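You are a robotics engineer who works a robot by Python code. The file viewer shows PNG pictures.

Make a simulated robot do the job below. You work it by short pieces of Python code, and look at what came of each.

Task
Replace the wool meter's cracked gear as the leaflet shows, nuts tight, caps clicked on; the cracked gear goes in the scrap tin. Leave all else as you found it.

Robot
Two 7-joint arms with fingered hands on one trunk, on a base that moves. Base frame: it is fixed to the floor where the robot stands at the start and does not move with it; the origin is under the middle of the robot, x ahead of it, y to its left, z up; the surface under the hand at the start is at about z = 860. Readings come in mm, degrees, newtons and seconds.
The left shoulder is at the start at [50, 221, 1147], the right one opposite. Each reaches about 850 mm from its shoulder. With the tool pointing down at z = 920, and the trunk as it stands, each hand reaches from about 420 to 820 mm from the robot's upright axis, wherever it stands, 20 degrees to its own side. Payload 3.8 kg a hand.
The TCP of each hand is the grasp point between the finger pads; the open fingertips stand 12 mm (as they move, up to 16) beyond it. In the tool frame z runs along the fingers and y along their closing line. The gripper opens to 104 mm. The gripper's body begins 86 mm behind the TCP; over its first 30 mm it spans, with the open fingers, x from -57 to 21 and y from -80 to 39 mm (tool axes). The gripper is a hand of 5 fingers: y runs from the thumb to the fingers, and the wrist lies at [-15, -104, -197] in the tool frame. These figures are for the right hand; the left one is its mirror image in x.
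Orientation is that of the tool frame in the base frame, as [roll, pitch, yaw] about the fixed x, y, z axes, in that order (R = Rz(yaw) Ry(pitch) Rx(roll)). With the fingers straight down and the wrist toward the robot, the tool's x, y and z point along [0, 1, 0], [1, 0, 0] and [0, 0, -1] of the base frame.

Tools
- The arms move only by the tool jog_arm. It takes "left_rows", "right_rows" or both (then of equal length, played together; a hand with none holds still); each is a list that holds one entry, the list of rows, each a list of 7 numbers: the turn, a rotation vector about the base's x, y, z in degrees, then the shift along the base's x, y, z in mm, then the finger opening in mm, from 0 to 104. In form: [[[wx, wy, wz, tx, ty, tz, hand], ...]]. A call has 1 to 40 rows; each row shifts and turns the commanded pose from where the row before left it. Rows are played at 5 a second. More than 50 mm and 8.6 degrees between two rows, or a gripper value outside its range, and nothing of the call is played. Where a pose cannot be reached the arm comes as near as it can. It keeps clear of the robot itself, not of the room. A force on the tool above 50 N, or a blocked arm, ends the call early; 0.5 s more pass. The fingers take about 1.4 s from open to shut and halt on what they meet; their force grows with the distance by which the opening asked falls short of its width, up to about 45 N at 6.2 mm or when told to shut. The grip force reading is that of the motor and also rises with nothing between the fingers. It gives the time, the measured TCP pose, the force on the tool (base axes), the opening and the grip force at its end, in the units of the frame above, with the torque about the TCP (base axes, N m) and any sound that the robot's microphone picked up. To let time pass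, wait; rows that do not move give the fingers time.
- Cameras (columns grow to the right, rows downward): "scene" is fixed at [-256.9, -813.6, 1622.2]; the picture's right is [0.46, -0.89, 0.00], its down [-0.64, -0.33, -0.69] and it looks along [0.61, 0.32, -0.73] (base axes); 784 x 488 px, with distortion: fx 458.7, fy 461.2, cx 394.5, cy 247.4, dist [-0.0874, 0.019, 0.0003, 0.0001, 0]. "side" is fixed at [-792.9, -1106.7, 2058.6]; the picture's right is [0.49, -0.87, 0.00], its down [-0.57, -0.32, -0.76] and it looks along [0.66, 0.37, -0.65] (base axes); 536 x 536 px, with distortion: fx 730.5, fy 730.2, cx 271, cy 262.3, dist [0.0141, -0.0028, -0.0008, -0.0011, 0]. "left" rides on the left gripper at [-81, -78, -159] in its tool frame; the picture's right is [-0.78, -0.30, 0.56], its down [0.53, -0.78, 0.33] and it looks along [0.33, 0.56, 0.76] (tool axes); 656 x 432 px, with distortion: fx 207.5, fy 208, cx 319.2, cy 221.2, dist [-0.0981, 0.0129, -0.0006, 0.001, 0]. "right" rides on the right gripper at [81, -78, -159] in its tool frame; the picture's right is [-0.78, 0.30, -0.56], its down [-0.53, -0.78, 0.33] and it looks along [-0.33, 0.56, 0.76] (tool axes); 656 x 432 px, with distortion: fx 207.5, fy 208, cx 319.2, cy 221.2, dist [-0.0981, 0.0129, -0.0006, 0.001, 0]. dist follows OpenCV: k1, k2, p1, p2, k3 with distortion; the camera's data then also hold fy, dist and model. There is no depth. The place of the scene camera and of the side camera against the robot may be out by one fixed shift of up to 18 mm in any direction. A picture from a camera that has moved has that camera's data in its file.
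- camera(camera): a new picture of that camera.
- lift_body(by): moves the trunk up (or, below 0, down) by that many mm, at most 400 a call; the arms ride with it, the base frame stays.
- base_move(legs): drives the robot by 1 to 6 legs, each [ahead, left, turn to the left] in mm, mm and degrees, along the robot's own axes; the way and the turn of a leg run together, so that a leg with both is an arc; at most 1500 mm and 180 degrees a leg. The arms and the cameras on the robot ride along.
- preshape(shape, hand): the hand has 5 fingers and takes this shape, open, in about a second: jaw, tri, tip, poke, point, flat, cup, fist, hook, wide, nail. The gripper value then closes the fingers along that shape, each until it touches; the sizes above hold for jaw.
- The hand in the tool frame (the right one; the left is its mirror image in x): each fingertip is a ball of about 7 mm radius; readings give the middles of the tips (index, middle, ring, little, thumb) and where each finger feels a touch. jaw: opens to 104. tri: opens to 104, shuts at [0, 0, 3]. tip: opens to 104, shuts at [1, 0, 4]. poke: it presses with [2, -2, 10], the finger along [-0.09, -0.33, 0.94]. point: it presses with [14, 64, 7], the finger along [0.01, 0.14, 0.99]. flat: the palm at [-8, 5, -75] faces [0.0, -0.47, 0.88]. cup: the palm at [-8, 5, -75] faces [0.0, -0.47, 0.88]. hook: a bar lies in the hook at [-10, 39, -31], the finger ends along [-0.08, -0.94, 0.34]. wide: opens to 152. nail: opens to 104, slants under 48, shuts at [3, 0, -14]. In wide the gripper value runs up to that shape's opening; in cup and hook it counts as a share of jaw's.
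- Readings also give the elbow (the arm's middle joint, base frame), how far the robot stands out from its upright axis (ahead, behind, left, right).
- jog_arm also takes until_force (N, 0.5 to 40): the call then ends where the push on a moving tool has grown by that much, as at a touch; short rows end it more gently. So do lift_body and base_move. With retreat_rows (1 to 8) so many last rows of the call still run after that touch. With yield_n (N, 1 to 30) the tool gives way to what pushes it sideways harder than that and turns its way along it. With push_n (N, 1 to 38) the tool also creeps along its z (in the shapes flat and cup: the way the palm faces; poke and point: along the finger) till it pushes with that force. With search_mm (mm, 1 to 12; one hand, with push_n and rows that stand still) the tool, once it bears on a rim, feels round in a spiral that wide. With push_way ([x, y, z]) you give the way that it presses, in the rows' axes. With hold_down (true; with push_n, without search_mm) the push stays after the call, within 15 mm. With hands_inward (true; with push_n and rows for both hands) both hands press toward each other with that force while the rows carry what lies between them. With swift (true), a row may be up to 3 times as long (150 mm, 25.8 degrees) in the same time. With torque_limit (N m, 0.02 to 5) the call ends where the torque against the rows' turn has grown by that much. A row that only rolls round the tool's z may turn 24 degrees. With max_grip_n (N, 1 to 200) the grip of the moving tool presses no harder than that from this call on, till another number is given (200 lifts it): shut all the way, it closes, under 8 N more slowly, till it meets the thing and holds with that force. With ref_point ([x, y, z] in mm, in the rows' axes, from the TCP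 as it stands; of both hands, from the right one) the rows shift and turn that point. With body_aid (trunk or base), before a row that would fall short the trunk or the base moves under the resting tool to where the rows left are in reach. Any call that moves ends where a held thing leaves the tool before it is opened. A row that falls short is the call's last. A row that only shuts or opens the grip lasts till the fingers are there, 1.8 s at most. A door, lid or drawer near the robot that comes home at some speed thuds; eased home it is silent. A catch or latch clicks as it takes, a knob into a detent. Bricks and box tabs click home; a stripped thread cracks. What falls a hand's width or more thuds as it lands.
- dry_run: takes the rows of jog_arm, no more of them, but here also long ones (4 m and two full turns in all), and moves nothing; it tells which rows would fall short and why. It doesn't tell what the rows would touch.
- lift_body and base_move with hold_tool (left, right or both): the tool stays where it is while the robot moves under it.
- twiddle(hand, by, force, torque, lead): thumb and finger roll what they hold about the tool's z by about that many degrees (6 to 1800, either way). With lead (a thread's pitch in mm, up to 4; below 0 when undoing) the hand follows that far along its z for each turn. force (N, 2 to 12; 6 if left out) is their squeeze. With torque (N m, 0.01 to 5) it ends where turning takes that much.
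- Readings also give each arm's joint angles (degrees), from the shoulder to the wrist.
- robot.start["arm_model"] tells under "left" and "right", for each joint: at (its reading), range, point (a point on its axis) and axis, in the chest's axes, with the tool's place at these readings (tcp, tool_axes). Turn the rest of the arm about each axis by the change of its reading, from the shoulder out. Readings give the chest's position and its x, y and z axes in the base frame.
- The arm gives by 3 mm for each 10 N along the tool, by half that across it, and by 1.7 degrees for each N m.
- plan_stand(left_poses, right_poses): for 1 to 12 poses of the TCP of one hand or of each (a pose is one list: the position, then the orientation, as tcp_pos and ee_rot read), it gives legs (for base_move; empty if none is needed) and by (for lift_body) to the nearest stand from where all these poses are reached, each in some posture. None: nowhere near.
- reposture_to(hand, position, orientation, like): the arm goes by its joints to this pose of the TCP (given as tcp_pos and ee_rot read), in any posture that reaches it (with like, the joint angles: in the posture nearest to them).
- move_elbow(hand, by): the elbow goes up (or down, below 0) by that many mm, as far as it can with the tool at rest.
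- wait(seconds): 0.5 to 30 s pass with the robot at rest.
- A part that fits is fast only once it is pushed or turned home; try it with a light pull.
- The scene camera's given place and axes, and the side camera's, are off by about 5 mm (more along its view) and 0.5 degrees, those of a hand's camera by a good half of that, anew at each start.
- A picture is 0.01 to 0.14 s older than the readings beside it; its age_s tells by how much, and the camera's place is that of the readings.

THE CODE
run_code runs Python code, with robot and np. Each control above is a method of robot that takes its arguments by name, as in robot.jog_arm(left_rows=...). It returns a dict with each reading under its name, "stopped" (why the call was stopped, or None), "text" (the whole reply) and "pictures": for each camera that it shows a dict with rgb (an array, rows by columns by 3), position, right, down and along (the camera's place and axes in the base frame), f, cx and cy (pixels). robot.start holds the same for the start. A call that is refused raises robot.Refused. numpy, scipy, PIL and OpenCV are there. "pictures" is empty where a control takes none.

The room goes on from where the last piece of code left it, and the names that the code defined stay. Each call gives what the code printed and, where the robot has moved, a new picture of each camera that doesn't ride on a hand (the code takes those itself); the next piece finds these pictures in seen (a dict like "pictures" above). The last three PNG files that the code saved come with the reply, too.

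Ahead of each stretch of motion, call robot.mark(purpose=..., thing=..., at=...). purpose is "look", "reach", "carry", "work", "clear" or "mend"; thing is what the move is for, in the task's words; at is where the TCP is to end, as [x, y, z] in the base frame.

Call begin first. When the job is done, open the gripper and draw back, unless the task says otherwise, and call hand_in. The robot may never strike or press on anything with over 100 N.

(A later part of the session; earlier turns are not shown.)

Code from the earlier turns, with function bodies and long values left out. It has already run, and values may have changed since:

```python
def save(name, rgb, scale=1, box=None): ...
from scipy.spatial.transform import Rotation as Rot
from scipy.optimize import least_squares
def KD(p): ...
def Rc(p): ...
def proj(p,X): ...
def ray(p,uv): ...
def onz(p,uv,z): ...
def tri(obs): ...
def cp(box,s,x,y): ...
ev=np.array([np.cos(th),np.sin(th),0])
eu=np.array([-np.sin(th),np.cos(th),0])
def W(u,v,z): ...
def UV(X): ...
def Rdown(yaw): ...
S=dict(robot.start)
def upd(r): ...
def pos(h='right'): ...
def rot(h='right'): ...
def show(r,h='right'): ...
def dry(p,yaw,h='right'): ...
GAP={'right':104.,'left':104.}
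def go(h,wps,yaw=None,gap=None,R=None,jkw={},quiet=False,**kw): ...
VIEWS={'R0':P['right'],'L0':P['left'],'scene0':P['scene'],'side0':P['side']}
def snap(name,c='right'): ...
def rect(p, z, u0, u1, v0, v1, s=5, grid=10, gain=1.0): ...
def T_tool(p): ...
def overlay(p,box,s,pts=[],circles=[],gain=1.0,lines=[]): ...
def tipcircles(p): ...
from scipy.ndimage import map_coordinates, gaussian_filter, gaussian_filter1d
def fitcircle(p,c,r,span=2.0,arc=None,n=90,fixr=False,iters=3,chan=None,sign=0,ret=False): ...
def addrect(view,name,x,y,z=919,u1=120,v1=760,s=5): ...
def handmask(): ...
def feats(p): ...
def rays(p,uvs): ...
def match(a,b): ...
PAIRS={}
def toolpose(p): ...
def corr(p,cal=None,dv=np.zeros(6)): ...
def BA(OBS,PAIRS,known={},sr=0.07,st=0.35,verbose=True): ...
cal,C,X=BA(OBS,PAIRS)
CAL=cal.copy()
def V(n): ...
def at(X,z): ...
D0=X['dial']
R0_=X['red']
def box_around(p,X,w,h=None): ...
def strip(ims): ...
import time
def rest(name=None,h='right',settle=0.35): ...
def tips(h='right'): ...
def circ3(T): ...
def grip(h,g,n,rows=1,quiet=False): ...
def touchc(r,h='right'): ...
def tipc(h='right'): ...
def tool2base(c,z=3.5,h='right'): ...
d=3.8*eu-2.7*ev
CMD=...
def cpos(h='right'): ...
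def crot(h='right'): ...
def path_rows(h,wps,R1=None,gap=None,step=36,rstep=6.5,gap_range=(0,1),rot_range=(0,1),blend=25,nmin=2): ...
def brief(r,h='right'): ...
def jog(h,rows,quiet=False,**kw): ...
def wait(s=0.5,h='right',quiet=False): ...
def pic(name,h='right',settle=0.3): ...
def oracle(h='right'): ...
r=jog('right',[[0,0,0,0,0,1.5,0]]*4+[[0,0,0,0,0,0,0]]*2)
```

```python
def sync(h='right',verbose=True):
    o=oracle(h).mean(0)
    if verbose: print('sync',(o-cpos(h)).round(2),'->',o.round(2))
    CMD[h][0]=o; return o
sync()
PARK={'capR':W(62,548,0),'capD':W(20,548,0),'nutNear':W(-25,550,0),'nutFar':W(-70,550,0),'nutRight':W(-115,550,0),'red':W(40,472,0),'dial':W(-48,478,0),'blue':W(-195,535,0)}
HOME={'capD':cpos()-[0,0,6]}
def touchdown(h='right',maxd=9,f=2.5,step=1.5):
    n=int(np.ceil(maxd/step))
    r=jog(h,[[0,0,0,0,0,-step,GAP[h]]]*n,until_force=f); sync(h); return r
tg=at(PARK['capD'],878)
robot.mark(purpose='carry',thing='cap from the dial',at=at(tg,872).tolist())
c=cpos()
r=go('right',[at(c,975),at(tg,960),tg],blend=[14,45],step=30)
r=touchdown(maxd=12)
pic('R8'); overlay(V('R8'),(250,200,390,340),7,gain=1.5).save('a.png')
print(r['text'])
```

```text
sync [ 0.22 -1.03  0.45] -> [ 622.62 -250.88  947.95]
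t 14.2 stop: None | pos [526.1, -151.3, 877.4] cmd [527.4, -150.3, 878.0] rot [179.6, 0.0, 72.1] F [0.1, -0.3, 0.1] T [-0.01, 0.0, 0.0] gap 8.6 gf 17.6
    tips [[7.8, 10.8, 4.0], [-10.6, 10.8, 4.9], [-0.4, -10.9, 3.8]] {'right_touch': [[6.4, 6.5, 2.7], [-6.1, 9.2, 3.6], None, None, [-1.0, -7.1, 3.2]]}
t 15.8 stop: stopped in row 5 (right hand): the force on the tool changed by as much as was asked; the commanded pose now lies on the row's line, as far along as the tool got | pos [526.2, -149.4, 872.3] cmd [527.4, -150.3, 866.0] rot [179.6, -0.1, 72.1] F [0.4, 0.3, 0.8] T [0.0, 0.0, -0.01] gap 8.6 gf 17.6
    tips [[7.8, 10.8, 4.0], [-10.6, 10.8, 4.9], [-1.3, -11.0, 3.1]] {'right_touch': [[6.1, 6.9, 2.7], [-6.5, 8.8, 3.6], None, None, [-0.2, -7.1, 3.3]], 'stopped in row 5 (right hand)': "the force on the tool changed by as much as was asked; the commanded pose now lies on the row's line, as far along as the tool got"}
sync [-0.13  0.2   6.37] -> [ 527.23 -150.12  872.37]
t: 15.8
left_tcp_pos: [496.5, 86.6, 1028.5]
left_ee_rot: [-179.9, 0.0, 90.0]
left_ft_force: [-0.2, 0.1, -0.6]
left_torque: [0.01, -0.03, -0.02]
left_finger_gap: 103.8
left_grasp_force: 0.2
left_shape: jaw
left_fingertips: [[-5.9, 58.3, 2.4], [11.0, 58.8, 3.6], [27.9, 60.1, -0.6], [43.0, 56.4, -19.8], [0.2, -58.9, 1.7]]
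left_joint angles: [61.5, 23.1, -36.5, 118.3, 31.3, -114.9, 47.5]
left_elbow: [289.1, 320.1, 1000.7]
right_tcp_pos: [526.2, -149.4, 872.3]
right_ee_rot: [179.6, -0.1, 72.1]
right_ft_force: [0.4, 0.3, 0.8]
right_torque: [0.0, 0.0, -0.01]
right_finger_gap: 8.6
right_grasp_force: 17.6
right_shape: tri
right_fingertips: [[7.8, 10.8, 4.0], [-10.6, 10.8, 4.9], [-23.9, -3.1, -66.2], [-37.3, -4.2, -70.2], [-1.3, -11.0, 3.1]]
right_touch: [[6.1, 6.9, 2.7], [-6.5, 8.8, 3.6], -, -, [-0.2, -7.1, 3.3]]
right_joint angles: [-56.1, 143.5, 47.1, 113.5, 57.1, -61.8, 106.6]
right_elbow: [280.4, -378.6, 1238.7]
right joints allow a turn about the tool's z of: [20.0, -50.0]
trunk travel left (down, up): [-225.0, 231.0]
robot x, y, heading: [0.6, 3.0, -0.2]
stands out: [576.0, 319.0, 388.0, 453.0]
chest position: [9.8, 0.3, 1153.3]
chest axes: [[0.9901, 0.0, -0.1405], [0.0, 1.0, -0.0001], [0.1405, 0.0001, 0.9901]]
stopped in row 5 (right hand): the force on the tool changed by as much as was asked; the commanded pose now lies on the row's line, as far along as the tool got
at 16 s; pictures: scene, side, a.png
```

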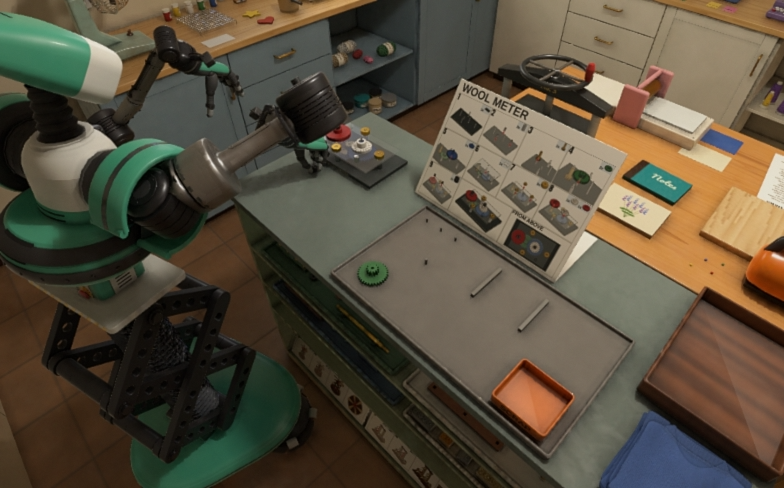

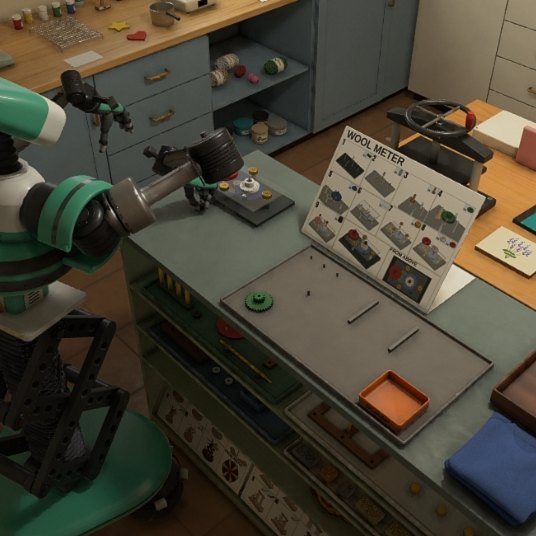

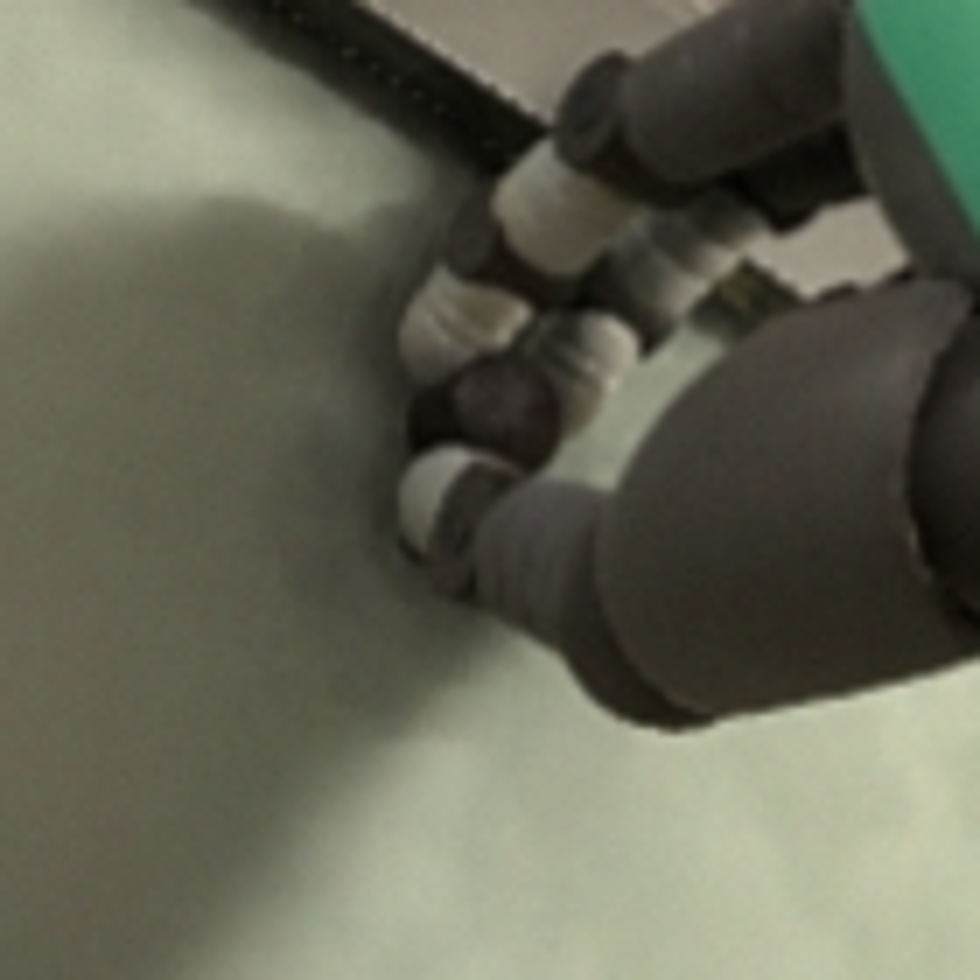

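```python
HOME['capD']=np.array([622.62,-250.88,941.95])
PUT={'capD':(cpos(),crot())}
robot.mark(purpose='clear',thing='cap from the dial',at=at(cpos(),900).tolist())
r=jog('right',[[0,0,0,0,0,0.3,16],[0,0,0,0,0,0.5,28]],quiet=True)
capR=np.array([649.3,-159.0,0]); tg=at(capR,943.2)-1.4*ev
robot.mark(purpose='reach',thing='cap on the red wheel',at=tg.tolist())
Rd=Rot.from_euler('xyz',[180.2,0,72],degrees=True)*Rot.from_euler('xyz',[180,0,72],degrees=True).inv()
c=cpos()
r=go('right',[at(c,960),at(tg,985),at(tg,962)],blend=[45,18],R=Rot.from_euler('xyz',[180.0,0,72],degrees=True),step=32)
pic('R9'); overlay(V('R9'),(200,160,420,380),5,gain=1.3,circles=[(at(R0_,918.5),35.7),(at(R0_,944.5),8)]).save('a.png')
print(fitcircle(V('R9'),at(R0_,918.5),35.7,2.5,fixr=True), toolpose(VIEWS['R9'])[1])
pic('L9','left'); save('b.png',VIEWS['L9']['rgb'],4,(400,0,656,260))
```

```text
t 20.0 stop: None | pos [649.5, -159.8, 960.6] cmd [648.0, -158.6, 962.0] rot [-179.8, 0.1, 72.0] F [-0.4, -0.9, -0.4] T [0.04, 0.03, 0.03] gap 27.8 gf 0.0
    tips [[8.4, 20.8, 3.9], [-9.0, 20.8, 4.0], [-0.1, -22.1, 2.8]] {}
(array([ 651.06, -161.13,  918.5 ]), 35.7, 0.6) [ 649.18 -158.47  960.98]
at 20 s; pictures: scene, side, a.png, b.png
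```

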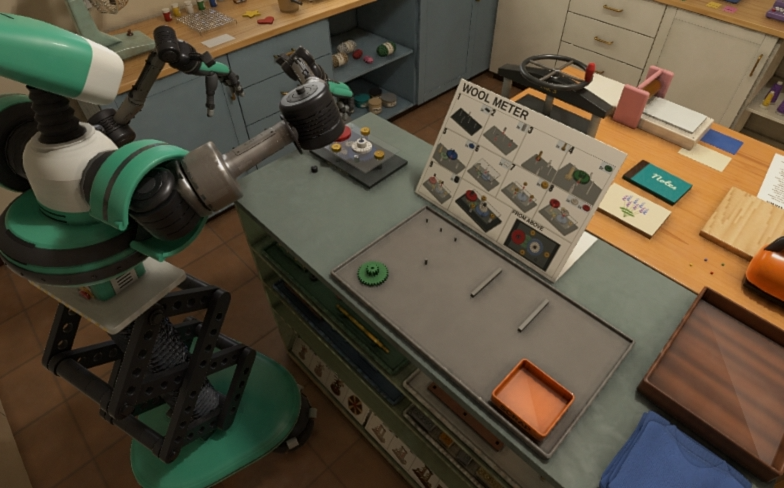

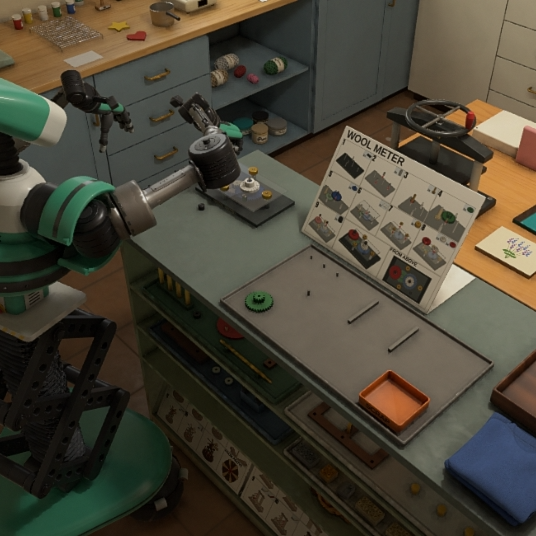

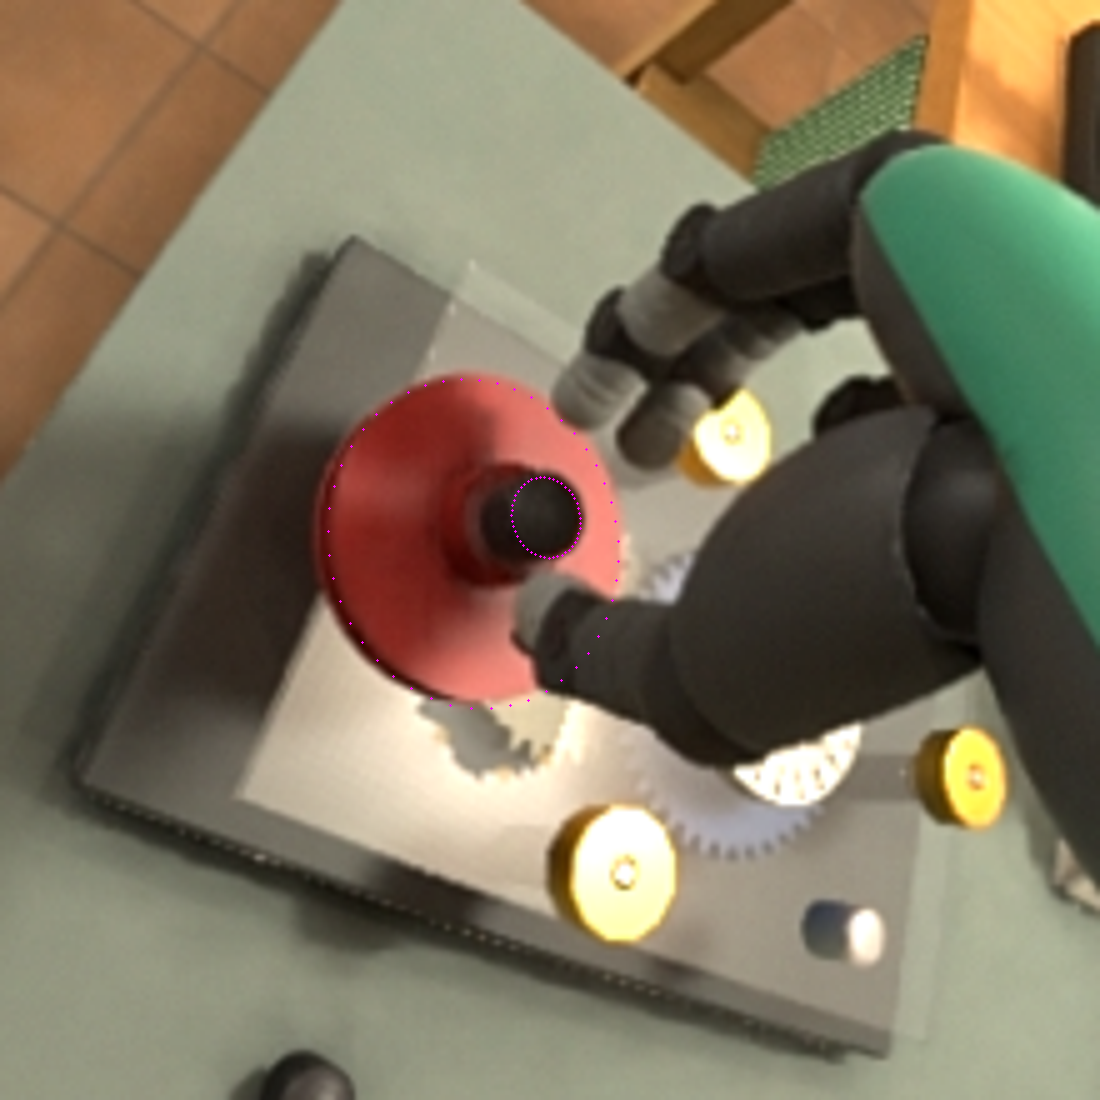

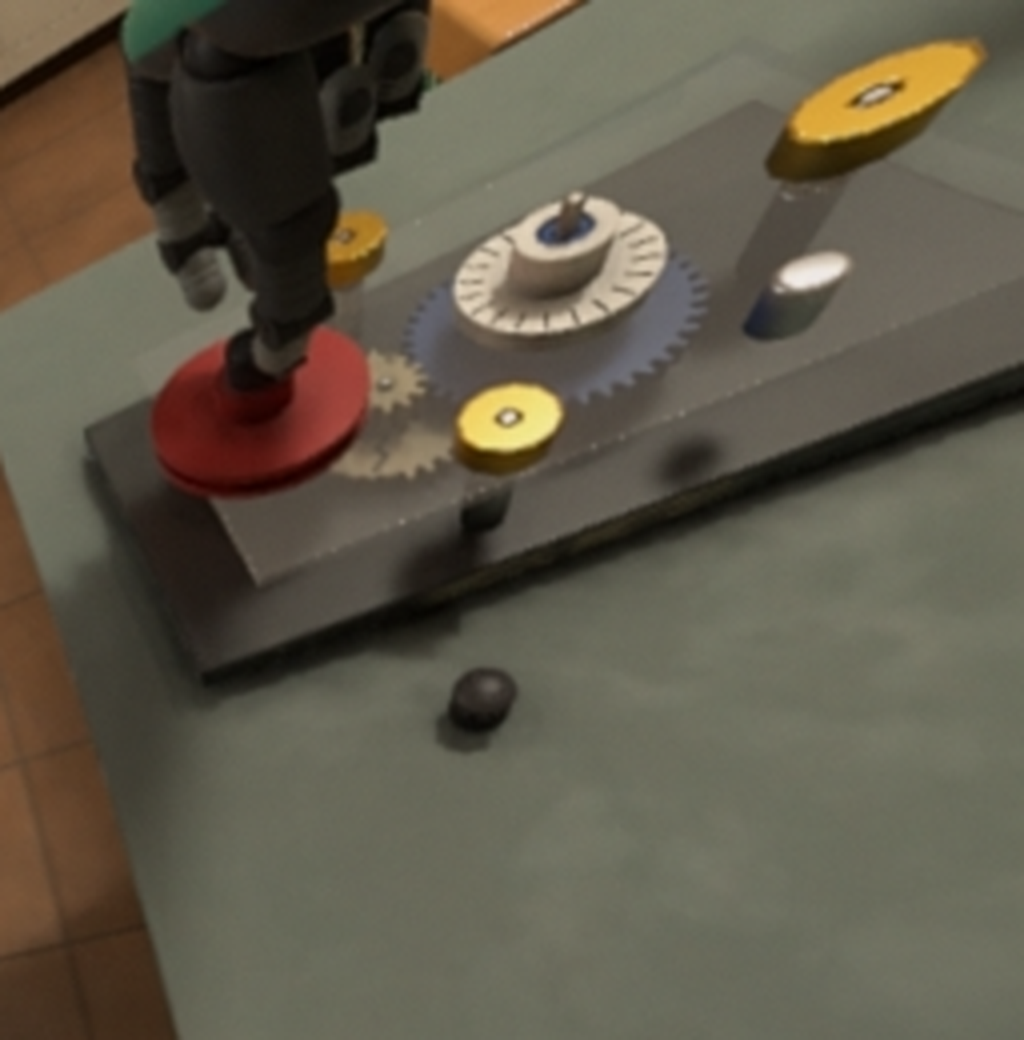

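```python
PARK={'capR':W(-20,548,0),'capD':W(20,548,0),'nutNear':W(-65,552,0),'nutFar':W(-110,552,0),'nutRight':W(-155,552,0),'red':W(-60,474,0),'dial':W(-150,478,0),'blue':W(-225,520,0)}
def report(r,h='right'):
    tc=touchc(r,h); 
    if tc: print('   touch centre',tc[0].round(2),'r',round(tc[1],2),'z',round(tc[2],1),'base',(crot(h).apply([*tc[0],3.5])+cpos(h)).round(2))
    c,rr=tipc(h); print('   tips centre',c.round(2),'r',round(rr,2),'base',(crot(h).apply([*c,3.5])+cpos(h)).round(2))
robot.mark(purpose='reach',thing='cap on the red wheel',at=tg.tolist())
r=go('right',[tg],step=10,quiet=True)
r=grip('right',0,18); report(r)
pic('R10'); HOME['capR']=cpos()
tc=touchc(r)
if tc is not None and np.linalg.norm(tc[0]-[0,1.5])<2.5 and tc[2]<5.5:
    robot.mark(purpose='work',thing='cap on the red wheel',at=at(tg,950).tolist())
    r=jog('right',[[0,0,0,0,0,2,0]]*3+[[0,0,0,0,0,0,0]]*1); report(r)
pic('L10','left')
strip([overlay(V('R10'),(270,220,370,320),7,gain=1.5),overlay(VIEWS['L10'],(420,50,520,150),7,gain=1.5)]).save('a.png')
```

```text
t 22.4 stop: None | pos [646.8, -159.7, 941.4] cmd [648.0, -158.6, 943.2] rot [-179.8, 0.1, 72.0] F [0.1, -2.2, 0.0] T [-0.03, -0.06, -0.01] gap 9.7 gf 17.7
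    tips [[8.9, 14.7, 4.2], [-8.8, 7.6, 2.8], [-1.0, -11.4, 1.8]] {'right_mean force': [0.97, -0.57, 0.04], 'right_touch': [[6.9, 10.5, 3.3], [-4.0, 5.4, 3.8], None, None, [0.7, -5.8, 0.7]]}
   touch centre [4.13 2.22] r 8.73 z 2.6 base [ 651.36 -155.33  939.7 ]
   tips centre [3.84 1.69] r 6.96 base [ 650.76 -155.43  939.7 ]
at 22 s; pictures: scene, side, a.png
```

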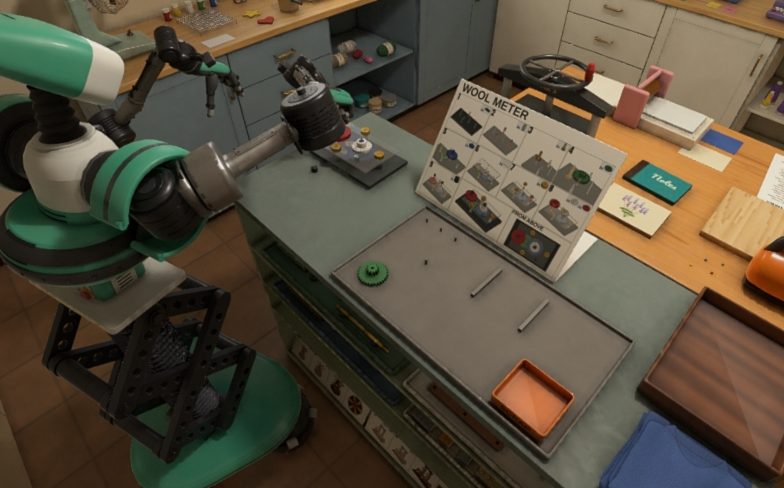

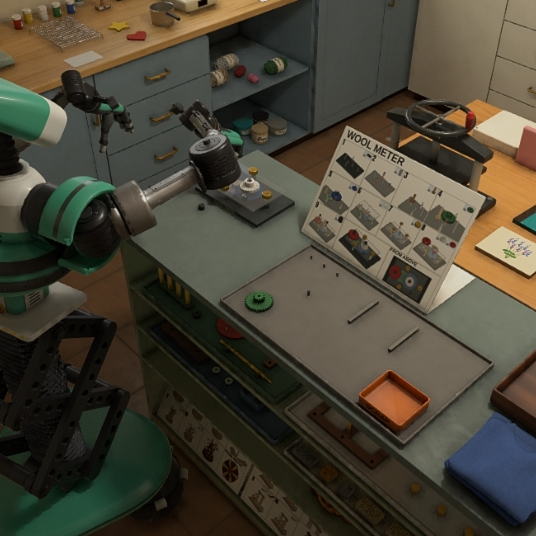

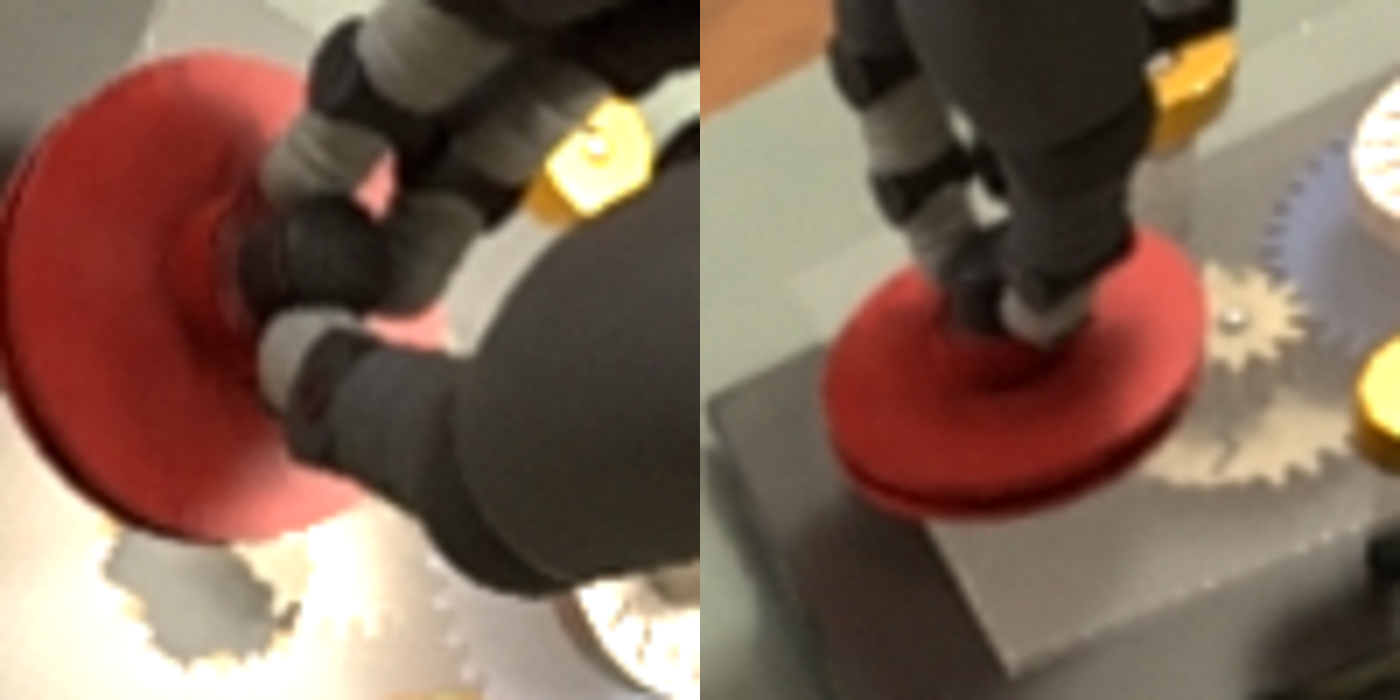

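```python
def blob(p,X,rad=2.2,z=None):
    """centre of a stud (radially symmetric spot) near X: by radial symmetry in the rectified picture"""
    img=np.asarray(p['rgb']).astype(float).mean(2)
    an=np.linspace(0,2*np.pi,24,endpoint=False); rs=np.arange(0.5,5.1,0.5)
    D=np.stack([np.cos(an),np.sin(an),0*an],1)[None]*rs[:,None,None]
    def cost(c):
        uv=proj(p,(np.array([c[0],c[1],X[2]])+D).reshape(-1,3))
        v=map_coordinates(img,[uv[:,1],uv[:,0]],order=1).reshape(len(rs),-1)
        return v.var(1).mean()/(v.var()+1e-6)
    best=min(((cost([X[0]+a,X[1]+b]),X[0]+a,X[1]+b) for a in np.arange(-3,3.1,0.5) for b in np.arange(-3,3.1,0.5)))
    from scipy.optimize import minimize
    s=minimize(cost,best[1:],method='Nelder-Mead',options=dict(xatol=0.02,fatol=1e-4,initial_simplex=np.array(best[1:])+np.array([[0,0],[0.3,0],[0,0.3]])))
    return np.array([s.x[0],s.x[1],X[2]]),s.fun
OBS=[]
for n in ['R0','R1','R2b','R3','R4','R5','R6','R7','R8','R9','R10']:
    q=V(n); line=n+': '
    for k in ['nutFar','nutNear','nutRight']:
        c,f=blob(q,X[k])
        ok=f<0.5
        line+=' %s %s %.2f%s'%(k,(c-X[k])[:2].round(1),f,'' if ok else ' x')
        if ok: OBS.append((n,k,proj(q,c)[0]))
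    c,rr,qq=fitcircle(q,at(R0_,918.5),35.7,2.5); line+=' red %s %.2f %.2f'%((c-R0_)[:2].round(1),rr,qq)
    if qq>0.65: OBS.append((n,'red',proj(q,c)[0]))
    print(line)
print(sync())
```

```text
R0:  nutFar [ 0.3 -2.2] 0.26 nutNear [2.5 3.1] 0.23 nutRight [ 1.2 -2.4] 0.50 red [-0.3  0.1] 35.58 0.70
R1:  nutFar [ 2.7 -2.1] 0.23 nutNear [ 0.  -0.2] 0.04 nutRight [ 0.3 -0.2] 0.24 red [ 0.1 -0.4] 35.86 0.82
R2b:  nutFar [0.  0.3] 0.10 nutNear [0.1 0.3] 0.05 nutRight [-2.2  3.1] 0.80 x red [-0.   0.2] 35.74 0.93
R3:  nutFar [ 0.9 -0. ] 0.06 nutNear [ 1.4 -0.3] 0.11 nutRight [-1.3 -2.5] 0.67 x red [ 1.  -0.4] 35.66 0.90
R4:  nutFar [ 0.1 -1.2] 0.06 nutNear [ 0.3 -1.3] 0.05 nutRight [-2.5  2.9] 0.62 x red [ 0.1 -1.3] 35.79 0.88
R5:  nutFar [ 0.9 -0.2] 0.07 nutNear [ 0.8 -0.3] 0.09 nutRight [-1.8 -0.7] 0.46 red [ 0.8 -0.2] 35.85 0.93
R6:  nutFar [-0.2  0.5] 0.08 nutNear [0.9 0. ] 0.12 nutRight [-3.2 -2.4] 0.61 x red [ 0.1 -0.3] 35.45 0.94
R7:  nutFar [ 1.1 -0.9] 0.06 nutNear [ 1.  -0.9] 0.17 nutRight [ 1.2 -3.6] 0.55 x red [ 1.  -0.8] 35.89 0.90
R8:  nutFar [-1.9 -0.8] 0.27 nutNear [-4.4 -1.8] 0.79 x nutRight [2.  3.3] 0.54 x red [-0.7  0.7] 35.78 0.73
R9:  nutFar [ 1.2 -0.5] 0.18 nutNear [ 1.1 -0.2] 0.15 nutRight [-1.   0.7] 0.35 red [ 1.  -0.4] 36.16 0.50
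R10:  nutFar [ 0.9 -1. ] 0.47 nutNear [ 0.6 -0.5] 0.11 nutRight [ 2.1 -2.8] 0.73 x red [-0.1  1.5] 36.16 0.46
sync [ 0.26 -0.08 -0.03] -> [ 648.23 -158.65  943.17]
[ 648.23 -158.65  943.17]
at 22 s; pictures: scene, side
```

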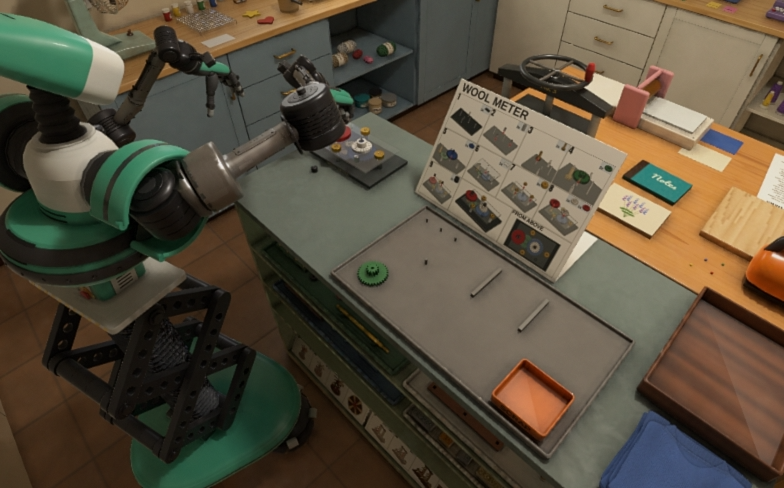

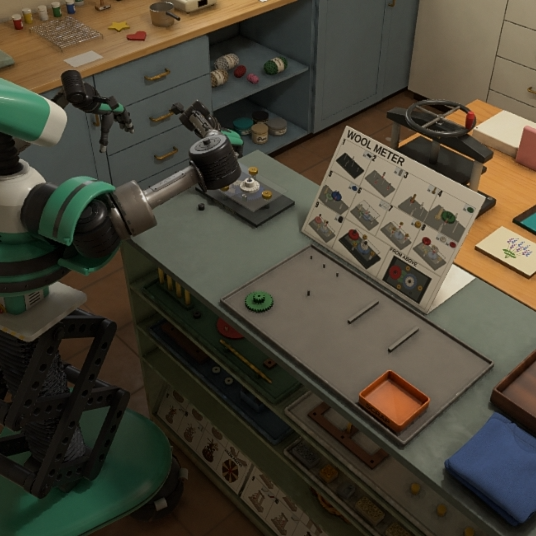

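```python
OBS=[]
for v,d in {'R1':dict(nutFar=(625,166),nutNear=(645,719),nutRight=(1188,424),pin=(599,510),knob=(1025,678)),
            'R0':dict(nutFar=(622,160),nutNear=(640,712),nutRight=(1183,417),pin=(630,542),knob=(1016,674)),
            'R2b':dict(pin=(573,492),knob=(1022,687))}.items():
    for k,(x,y) in d.items(): addrect(v,k,x,y)
for n in ['R0','R1','R2b','R3','R4','R5','R6','R7','R9','R10']:
    q=V(n)
    if n not in('R0','R1'):
      for k in ['nutFar','nutNear','nutRight']:
        c,f=blob(q,X[k])
        if f<0.2 or (n=='R9' and k=='nutRight') : OBS.append((n,k,proj(q,c)[0]))
    c,rr,qq=fitcircle(q,at(R0_,918.5),35.7,2.5)
    if qq>0.65: OBS.append((n,'red',proj(q,c)[0]))
    if n in('R0','R1','R2b','R3','R5'):
        c,rr,qq=fitcircle(q,at(D0,915),26.4,2.5,arc=(-10,190) if n in('R3','R5') else None,fixr=True); OBS.append((n,'dial',proj(q,c)[0]))
for a,b in [('R2b','R3'),('R2b','R4'),('R2b','R5'),('R2b','R6'),('R2b','R7'),('R2b','R9'),('R9','R10'),('R4','R10'),('R1','R9'),('R1','R4')]:
    ca,cb,e=match(a,b); 
    if np.linalg.norm(VIEWS[a]['position']-VIEWS[b]['position'])>15: PAIRS[a,b]=(ca[::2],cb[::2],e[::2])
TOUCH=[('R4','dial',(4.1,-2.4)),('R6','dial',(-0.6,1.1)),('R7','dial',(-0.5,1.5)),('R10','red',(4.0,2.0))]
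def BA2(OBS,PAIRS,TOUCH,known={},sr=0.1,st=0.7,verbose=True):
    vs=sorted({o[0] for o in OBS}|{v for k in PAIRS for v in k}); ns=sorted({o[1] for o in OBS})
    X0=[]
    for n in ns:
        ob=[(V(v),uv) for v,k,uv in OBS if k==n]
        X0.append(tri(ob)[0] if len(ob)>1 else known[n][0])
    def un(x): 
        return x[:6],{v:corr(VIEWS[v],x[:6],x[6+6*i:12+6*i]) for i,v in enumerate(vs)},dict(zip(ns,x[6+6*len(vs):].reshape(-1,3)))
    TP={v:toolpose(VIEWS[v]) for v in vs}
    def tp(x,v):
        i=vs.index(v); dv=x[6+6*i:12+6*i]; R,t=TP[v]
        return Rot.from_rotvec(np.radians(dv[:3])).as_matrix()@R,t+dv[3:]
    def f(x):
        cal,C,X=un(x); r=[cal[:3]/0.3,cal[3:]/2.5,(x[6:6+6*len(vs)].reshape(-1,6)/np.r_[[sr]*3,[st]*3]).ravel()]
        for v,k,uv in OBS: r.append((proj(C[v],X[k])[0]-uv)/0.25)
        for k,(x0,sg) in known.items():
            if k in X: r.append((X[k]-x0)/np.array(sg))
        for v,k,c in TOUCH:
            R,t=tp(x,v); r.append(((R@np.array([*c,3.])+t)-X[k])[:2]/0.5)
        for (a,b),(ca,cb,_) in PAIRS.items():
            da=ca@Rc(C[a]); db=cb@Rc(C[b]); t=C[b]['position']-C[a]['position']
            n=np.cross(t,da); n/=np.linalg.norm(n,axis=1)[:,None]; r.append(np.sum(n*db,1)*207/0.5)
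        return np.concatenate(r)
    s=least_squares(f,np.r_[CAL,np.zeros(6*len(vs)),np.ravel(X0)],loss='soft_l1')
    cal,C,X=un(s.x)
    if verbose:
        sd=np.sqrt(np.diag(np.linalg.inv(s.jac.T@s.jac)))
        print('cal',cal,'sd',sd[:6])
        for i,v in enumerate(vs): print(v,s.x[6+6*i:12+6*i],'true',tp(s.x,v)[1],'cmd',VIEWS[v].get('cmd'))
        for k in ns: print(k,X[k],UV(X[k]),np.abs([proj(C[v],X[k])[0]-uv for v,kk,uv in OBS if kk==k]).max(1).round(1))
        for v,k,c in TOUCH:
            R,t=tp(s.x,v); print(v,k,((R@np.array([*c,3.])+t)-X[k])[:2])
    return cal,C,X
cal2,C2,X2=BA2(OBS,PAIRS,TOUCH,known={'dial':(np.array([623,-252,917.3]),[50,50,0.7])})
```

```text
cal [-0.04 -0.17 -0.06  3.77 -1.07 -3.65] sd [0.19 0.19 0.17 0.84 0.84 1.28]
R0 [ 0.01 -0.05 -0.08  0.03  0.11 -0.28] true [ 451.43 -322.29 1025.72] cmd None
R1 [ 0.14  0.1  -0.01  0.33 -0.29 -0.34] true [ 548.73 -283.46  994.92] cmd None
R10 [-0.05 -0.02 -0.05  0.46  0.04 -0.39] true [ 647.18 -160.4   941.73] cmd [ 647.97 -158.57  943.2 ]
R2b [-0.03  0.05  0.05  0.5  -0.71  0.08] true [ 618.86 -251.56  968.71] cmd None
R3 [-0.04 -0.03  0.03 -0.7  -0.09  0.41] true [ 624.38 -255.05  942.27] cmd None
R4 [ 0.06  0.01  0.    0.42  0.76 -0.13] true [ 624.4  -255.05  941.59] cmd None
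R5 [-0.03 -0.03 -0.02 -0.21 -0.24 -0.25] true [ 623.33 -250.41  941.24] cmd None
R6 [-0.   -0.   -0.05 -0.44 -0.01  1.6 ] true [ 622.84 -251.    940.6 ] cmd None
R7 [-0.02  0.04  0.03 -0.35  0.47 -0.02] true [ 622.84 -249.84  947.45] cmd [ 622.41 -249.85  947.5 ]
R9 [ 0.01 -0.02  0.11 -0.11  0.05  0.42] true [ 649.08 -158.43  961.4 ] cmd [ 647.97 -158.57  962.  ]
dial [ 623.77 -250.71  917.15] [-45.68 670.71 917.15] [0.1 0.3 0.  0.  0. ]
knob [ 566.74 -269.3   924.84] [-80.99 622.22 924.84] [0.4 0.2 0.1]
nutFar [ 688.15 -225.86  924.4 ] [ -2.16 724.27 924.4 ] [0.1 0.2 0.  0.1 0.  0.  0.1 0.1 0.4]
nutNear [ 582.37 -195.72  924.88] [ -6.18 614.34 924.88] [0.2 0.  0.  0.1 0.1 0.1 0.1 0.1 0.2 0. ]
nutRight [ 603.62 -315.35  925.98] [-113.39  671.53  925.98] [0.3 0.4 0.5]
pin [ 637.75 -201.51  901.42] [  5.43 668.81 901.42] [0.4 0.4 0.3]
red [ 650.29 -157.91  921.21] [ 50.77 667.26 921.21] [0.1 0.2 0.1 0.  0.1 0.  0.1 0.1]
R4 dial [-0.37  0.29]
R6 dial [-0.04 -1.21]
R7 dial [ 0.37 -0.08]
R10 red [0.02 0.69]
at 22 s; pictures: none, as the robot has not moved
```

```python
CAL=cal2.copy(); LM={k:v.copy() for k,v in X2.items()}
robot.mark(purpose='work',thing='cap on the red wheel',at=at(cpos(),950).tolist())
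r=jog('right',[[0,0,0,0,0,2,0]]*3+[[0,0,0,0,0,0,0]]*1); report(r)
pic('R11'); pic('L11','left')
strip([overlay(V('R11'),(270,220,370,320),7,gain=1.5,circles=tipcircles(VIEWS['R11'])),overlay(VIEWS['L11'],(420,50,520,150),7,gain=1.5)]).save('a.png')
```

```text
t 23.6 stop: None | pos [648.4, -159.3, 950.2] cmd [648.2, -158.6, 949.2] rot [-180.0, 0.1, 72.0] F [-0.9, -2.2, 0.1] T [-0.04, 0.01, -0.02] gap 6.5 gf 17.9
    tips [[8.9, 14.7, 4.2], [-8.3, 5.5, 3.1], [0.1, -10.3, 1.8]] {'right_touch': [[7.9, 10.6, 4.0], [-4.2, 4.7, 4.6], None, None, [1.5, -6.6, 1.4]], 'heard': 'pop'}
   touch centre [4.58 2.04] r 9.18 z 3.3 base [ 651.59 -154.92  945.67]
   tips centre [4.53 2.19] r 6.25 base [ 651.71 -155.01  945.67]
at 24 s; pictures: scene, side, a.png
```

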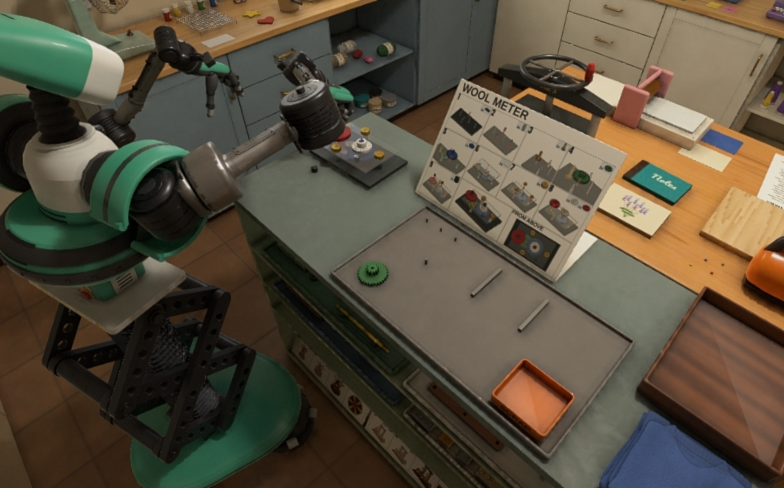

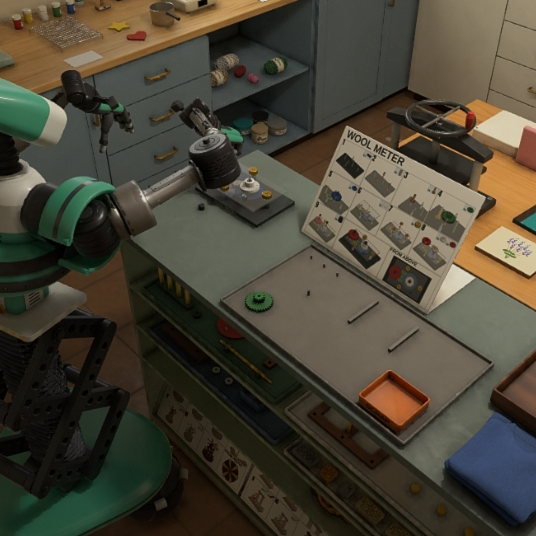

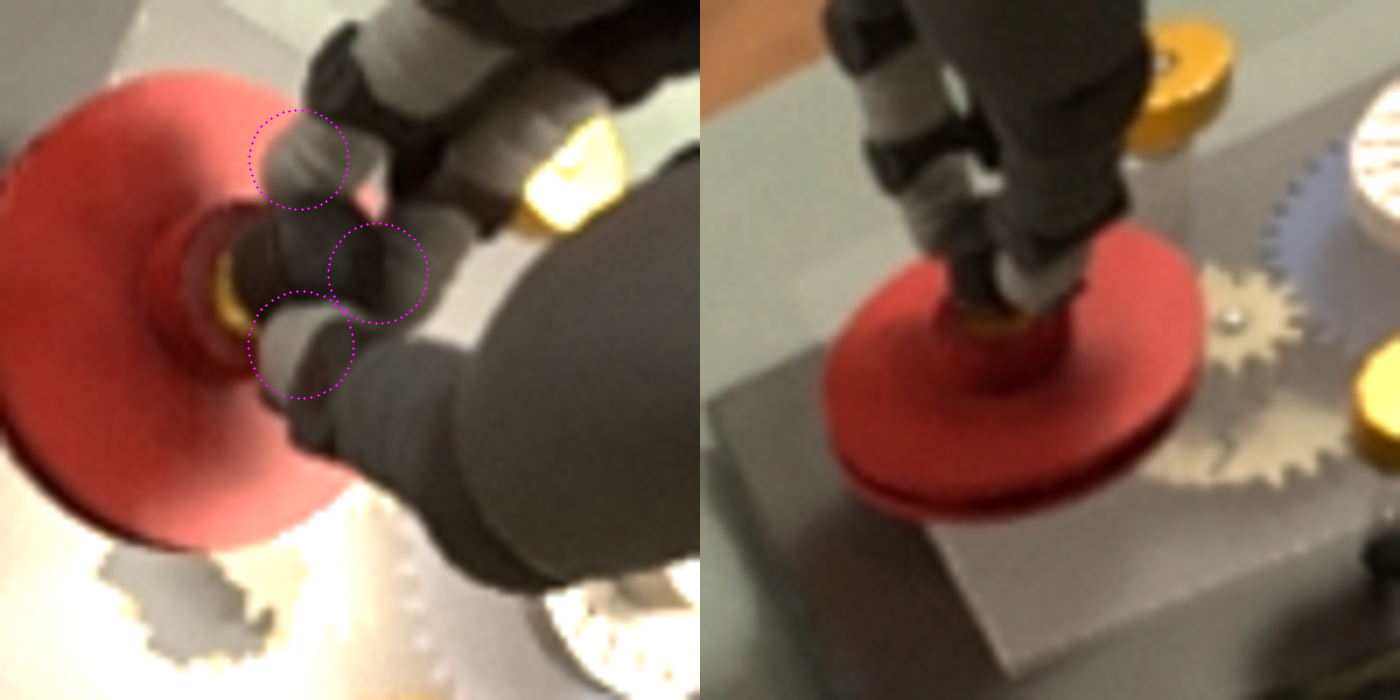

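```python
robot.mark(purpose='mend',thing='cap on the red wheel',at=[649.5,-155.5,946])
d=3.3*eu+0.3*ev
r=jog('right',[[0,0,0,0,0,-2.5,0],[0,0,0,0,0,0,20],[0,0,0,*(d/2),20],[0,0,0,*(d/2-[0,0,1.0]),20]],quiet=True)
r=grip('right',0,10); report(r)
pic('R12'); pic('L12','left')
strip([overlay(V('R12'),(270,220,370,320),7,gain=1.5,circles=tipcircles(VIEWS['R12'])),overlay(VIEWS['L12'],(420,50,520,150),7,gain=1.5)]).save('a.png')
```

```text
t 26.8 stop: None | pos [648.4, -158.8, 946.8] cmd [649.5, -155.6, 945.7] rot [179.8, -0.3, 72.0] F [1.6, -1.3, 0.0] T [-0.02, -0.03, 0.04] gap 10.0 gf 6.5
    tips [[9.7, 14.5, 4.4], [-8.1, 9.8, 3.5], [0.3, -12.4, 2.8]] {'right_mean force': [0.93, -0.51, 0.18], 'right_touch': [[7.1, 8.8, 4.7], [-4.8, 7.3, 3.9], None, None, [1.5, -6.8, 2.8]]}
   touch centre [1.93 1.85] r 8.66 z 3.8 base [ 651.89 -154.34  942.17]
   tips centre [3.6  1.54] r 7.32 base [ 652.11 -152.65  942.17]
at 27 s; pictures: scene, side, a.png
```

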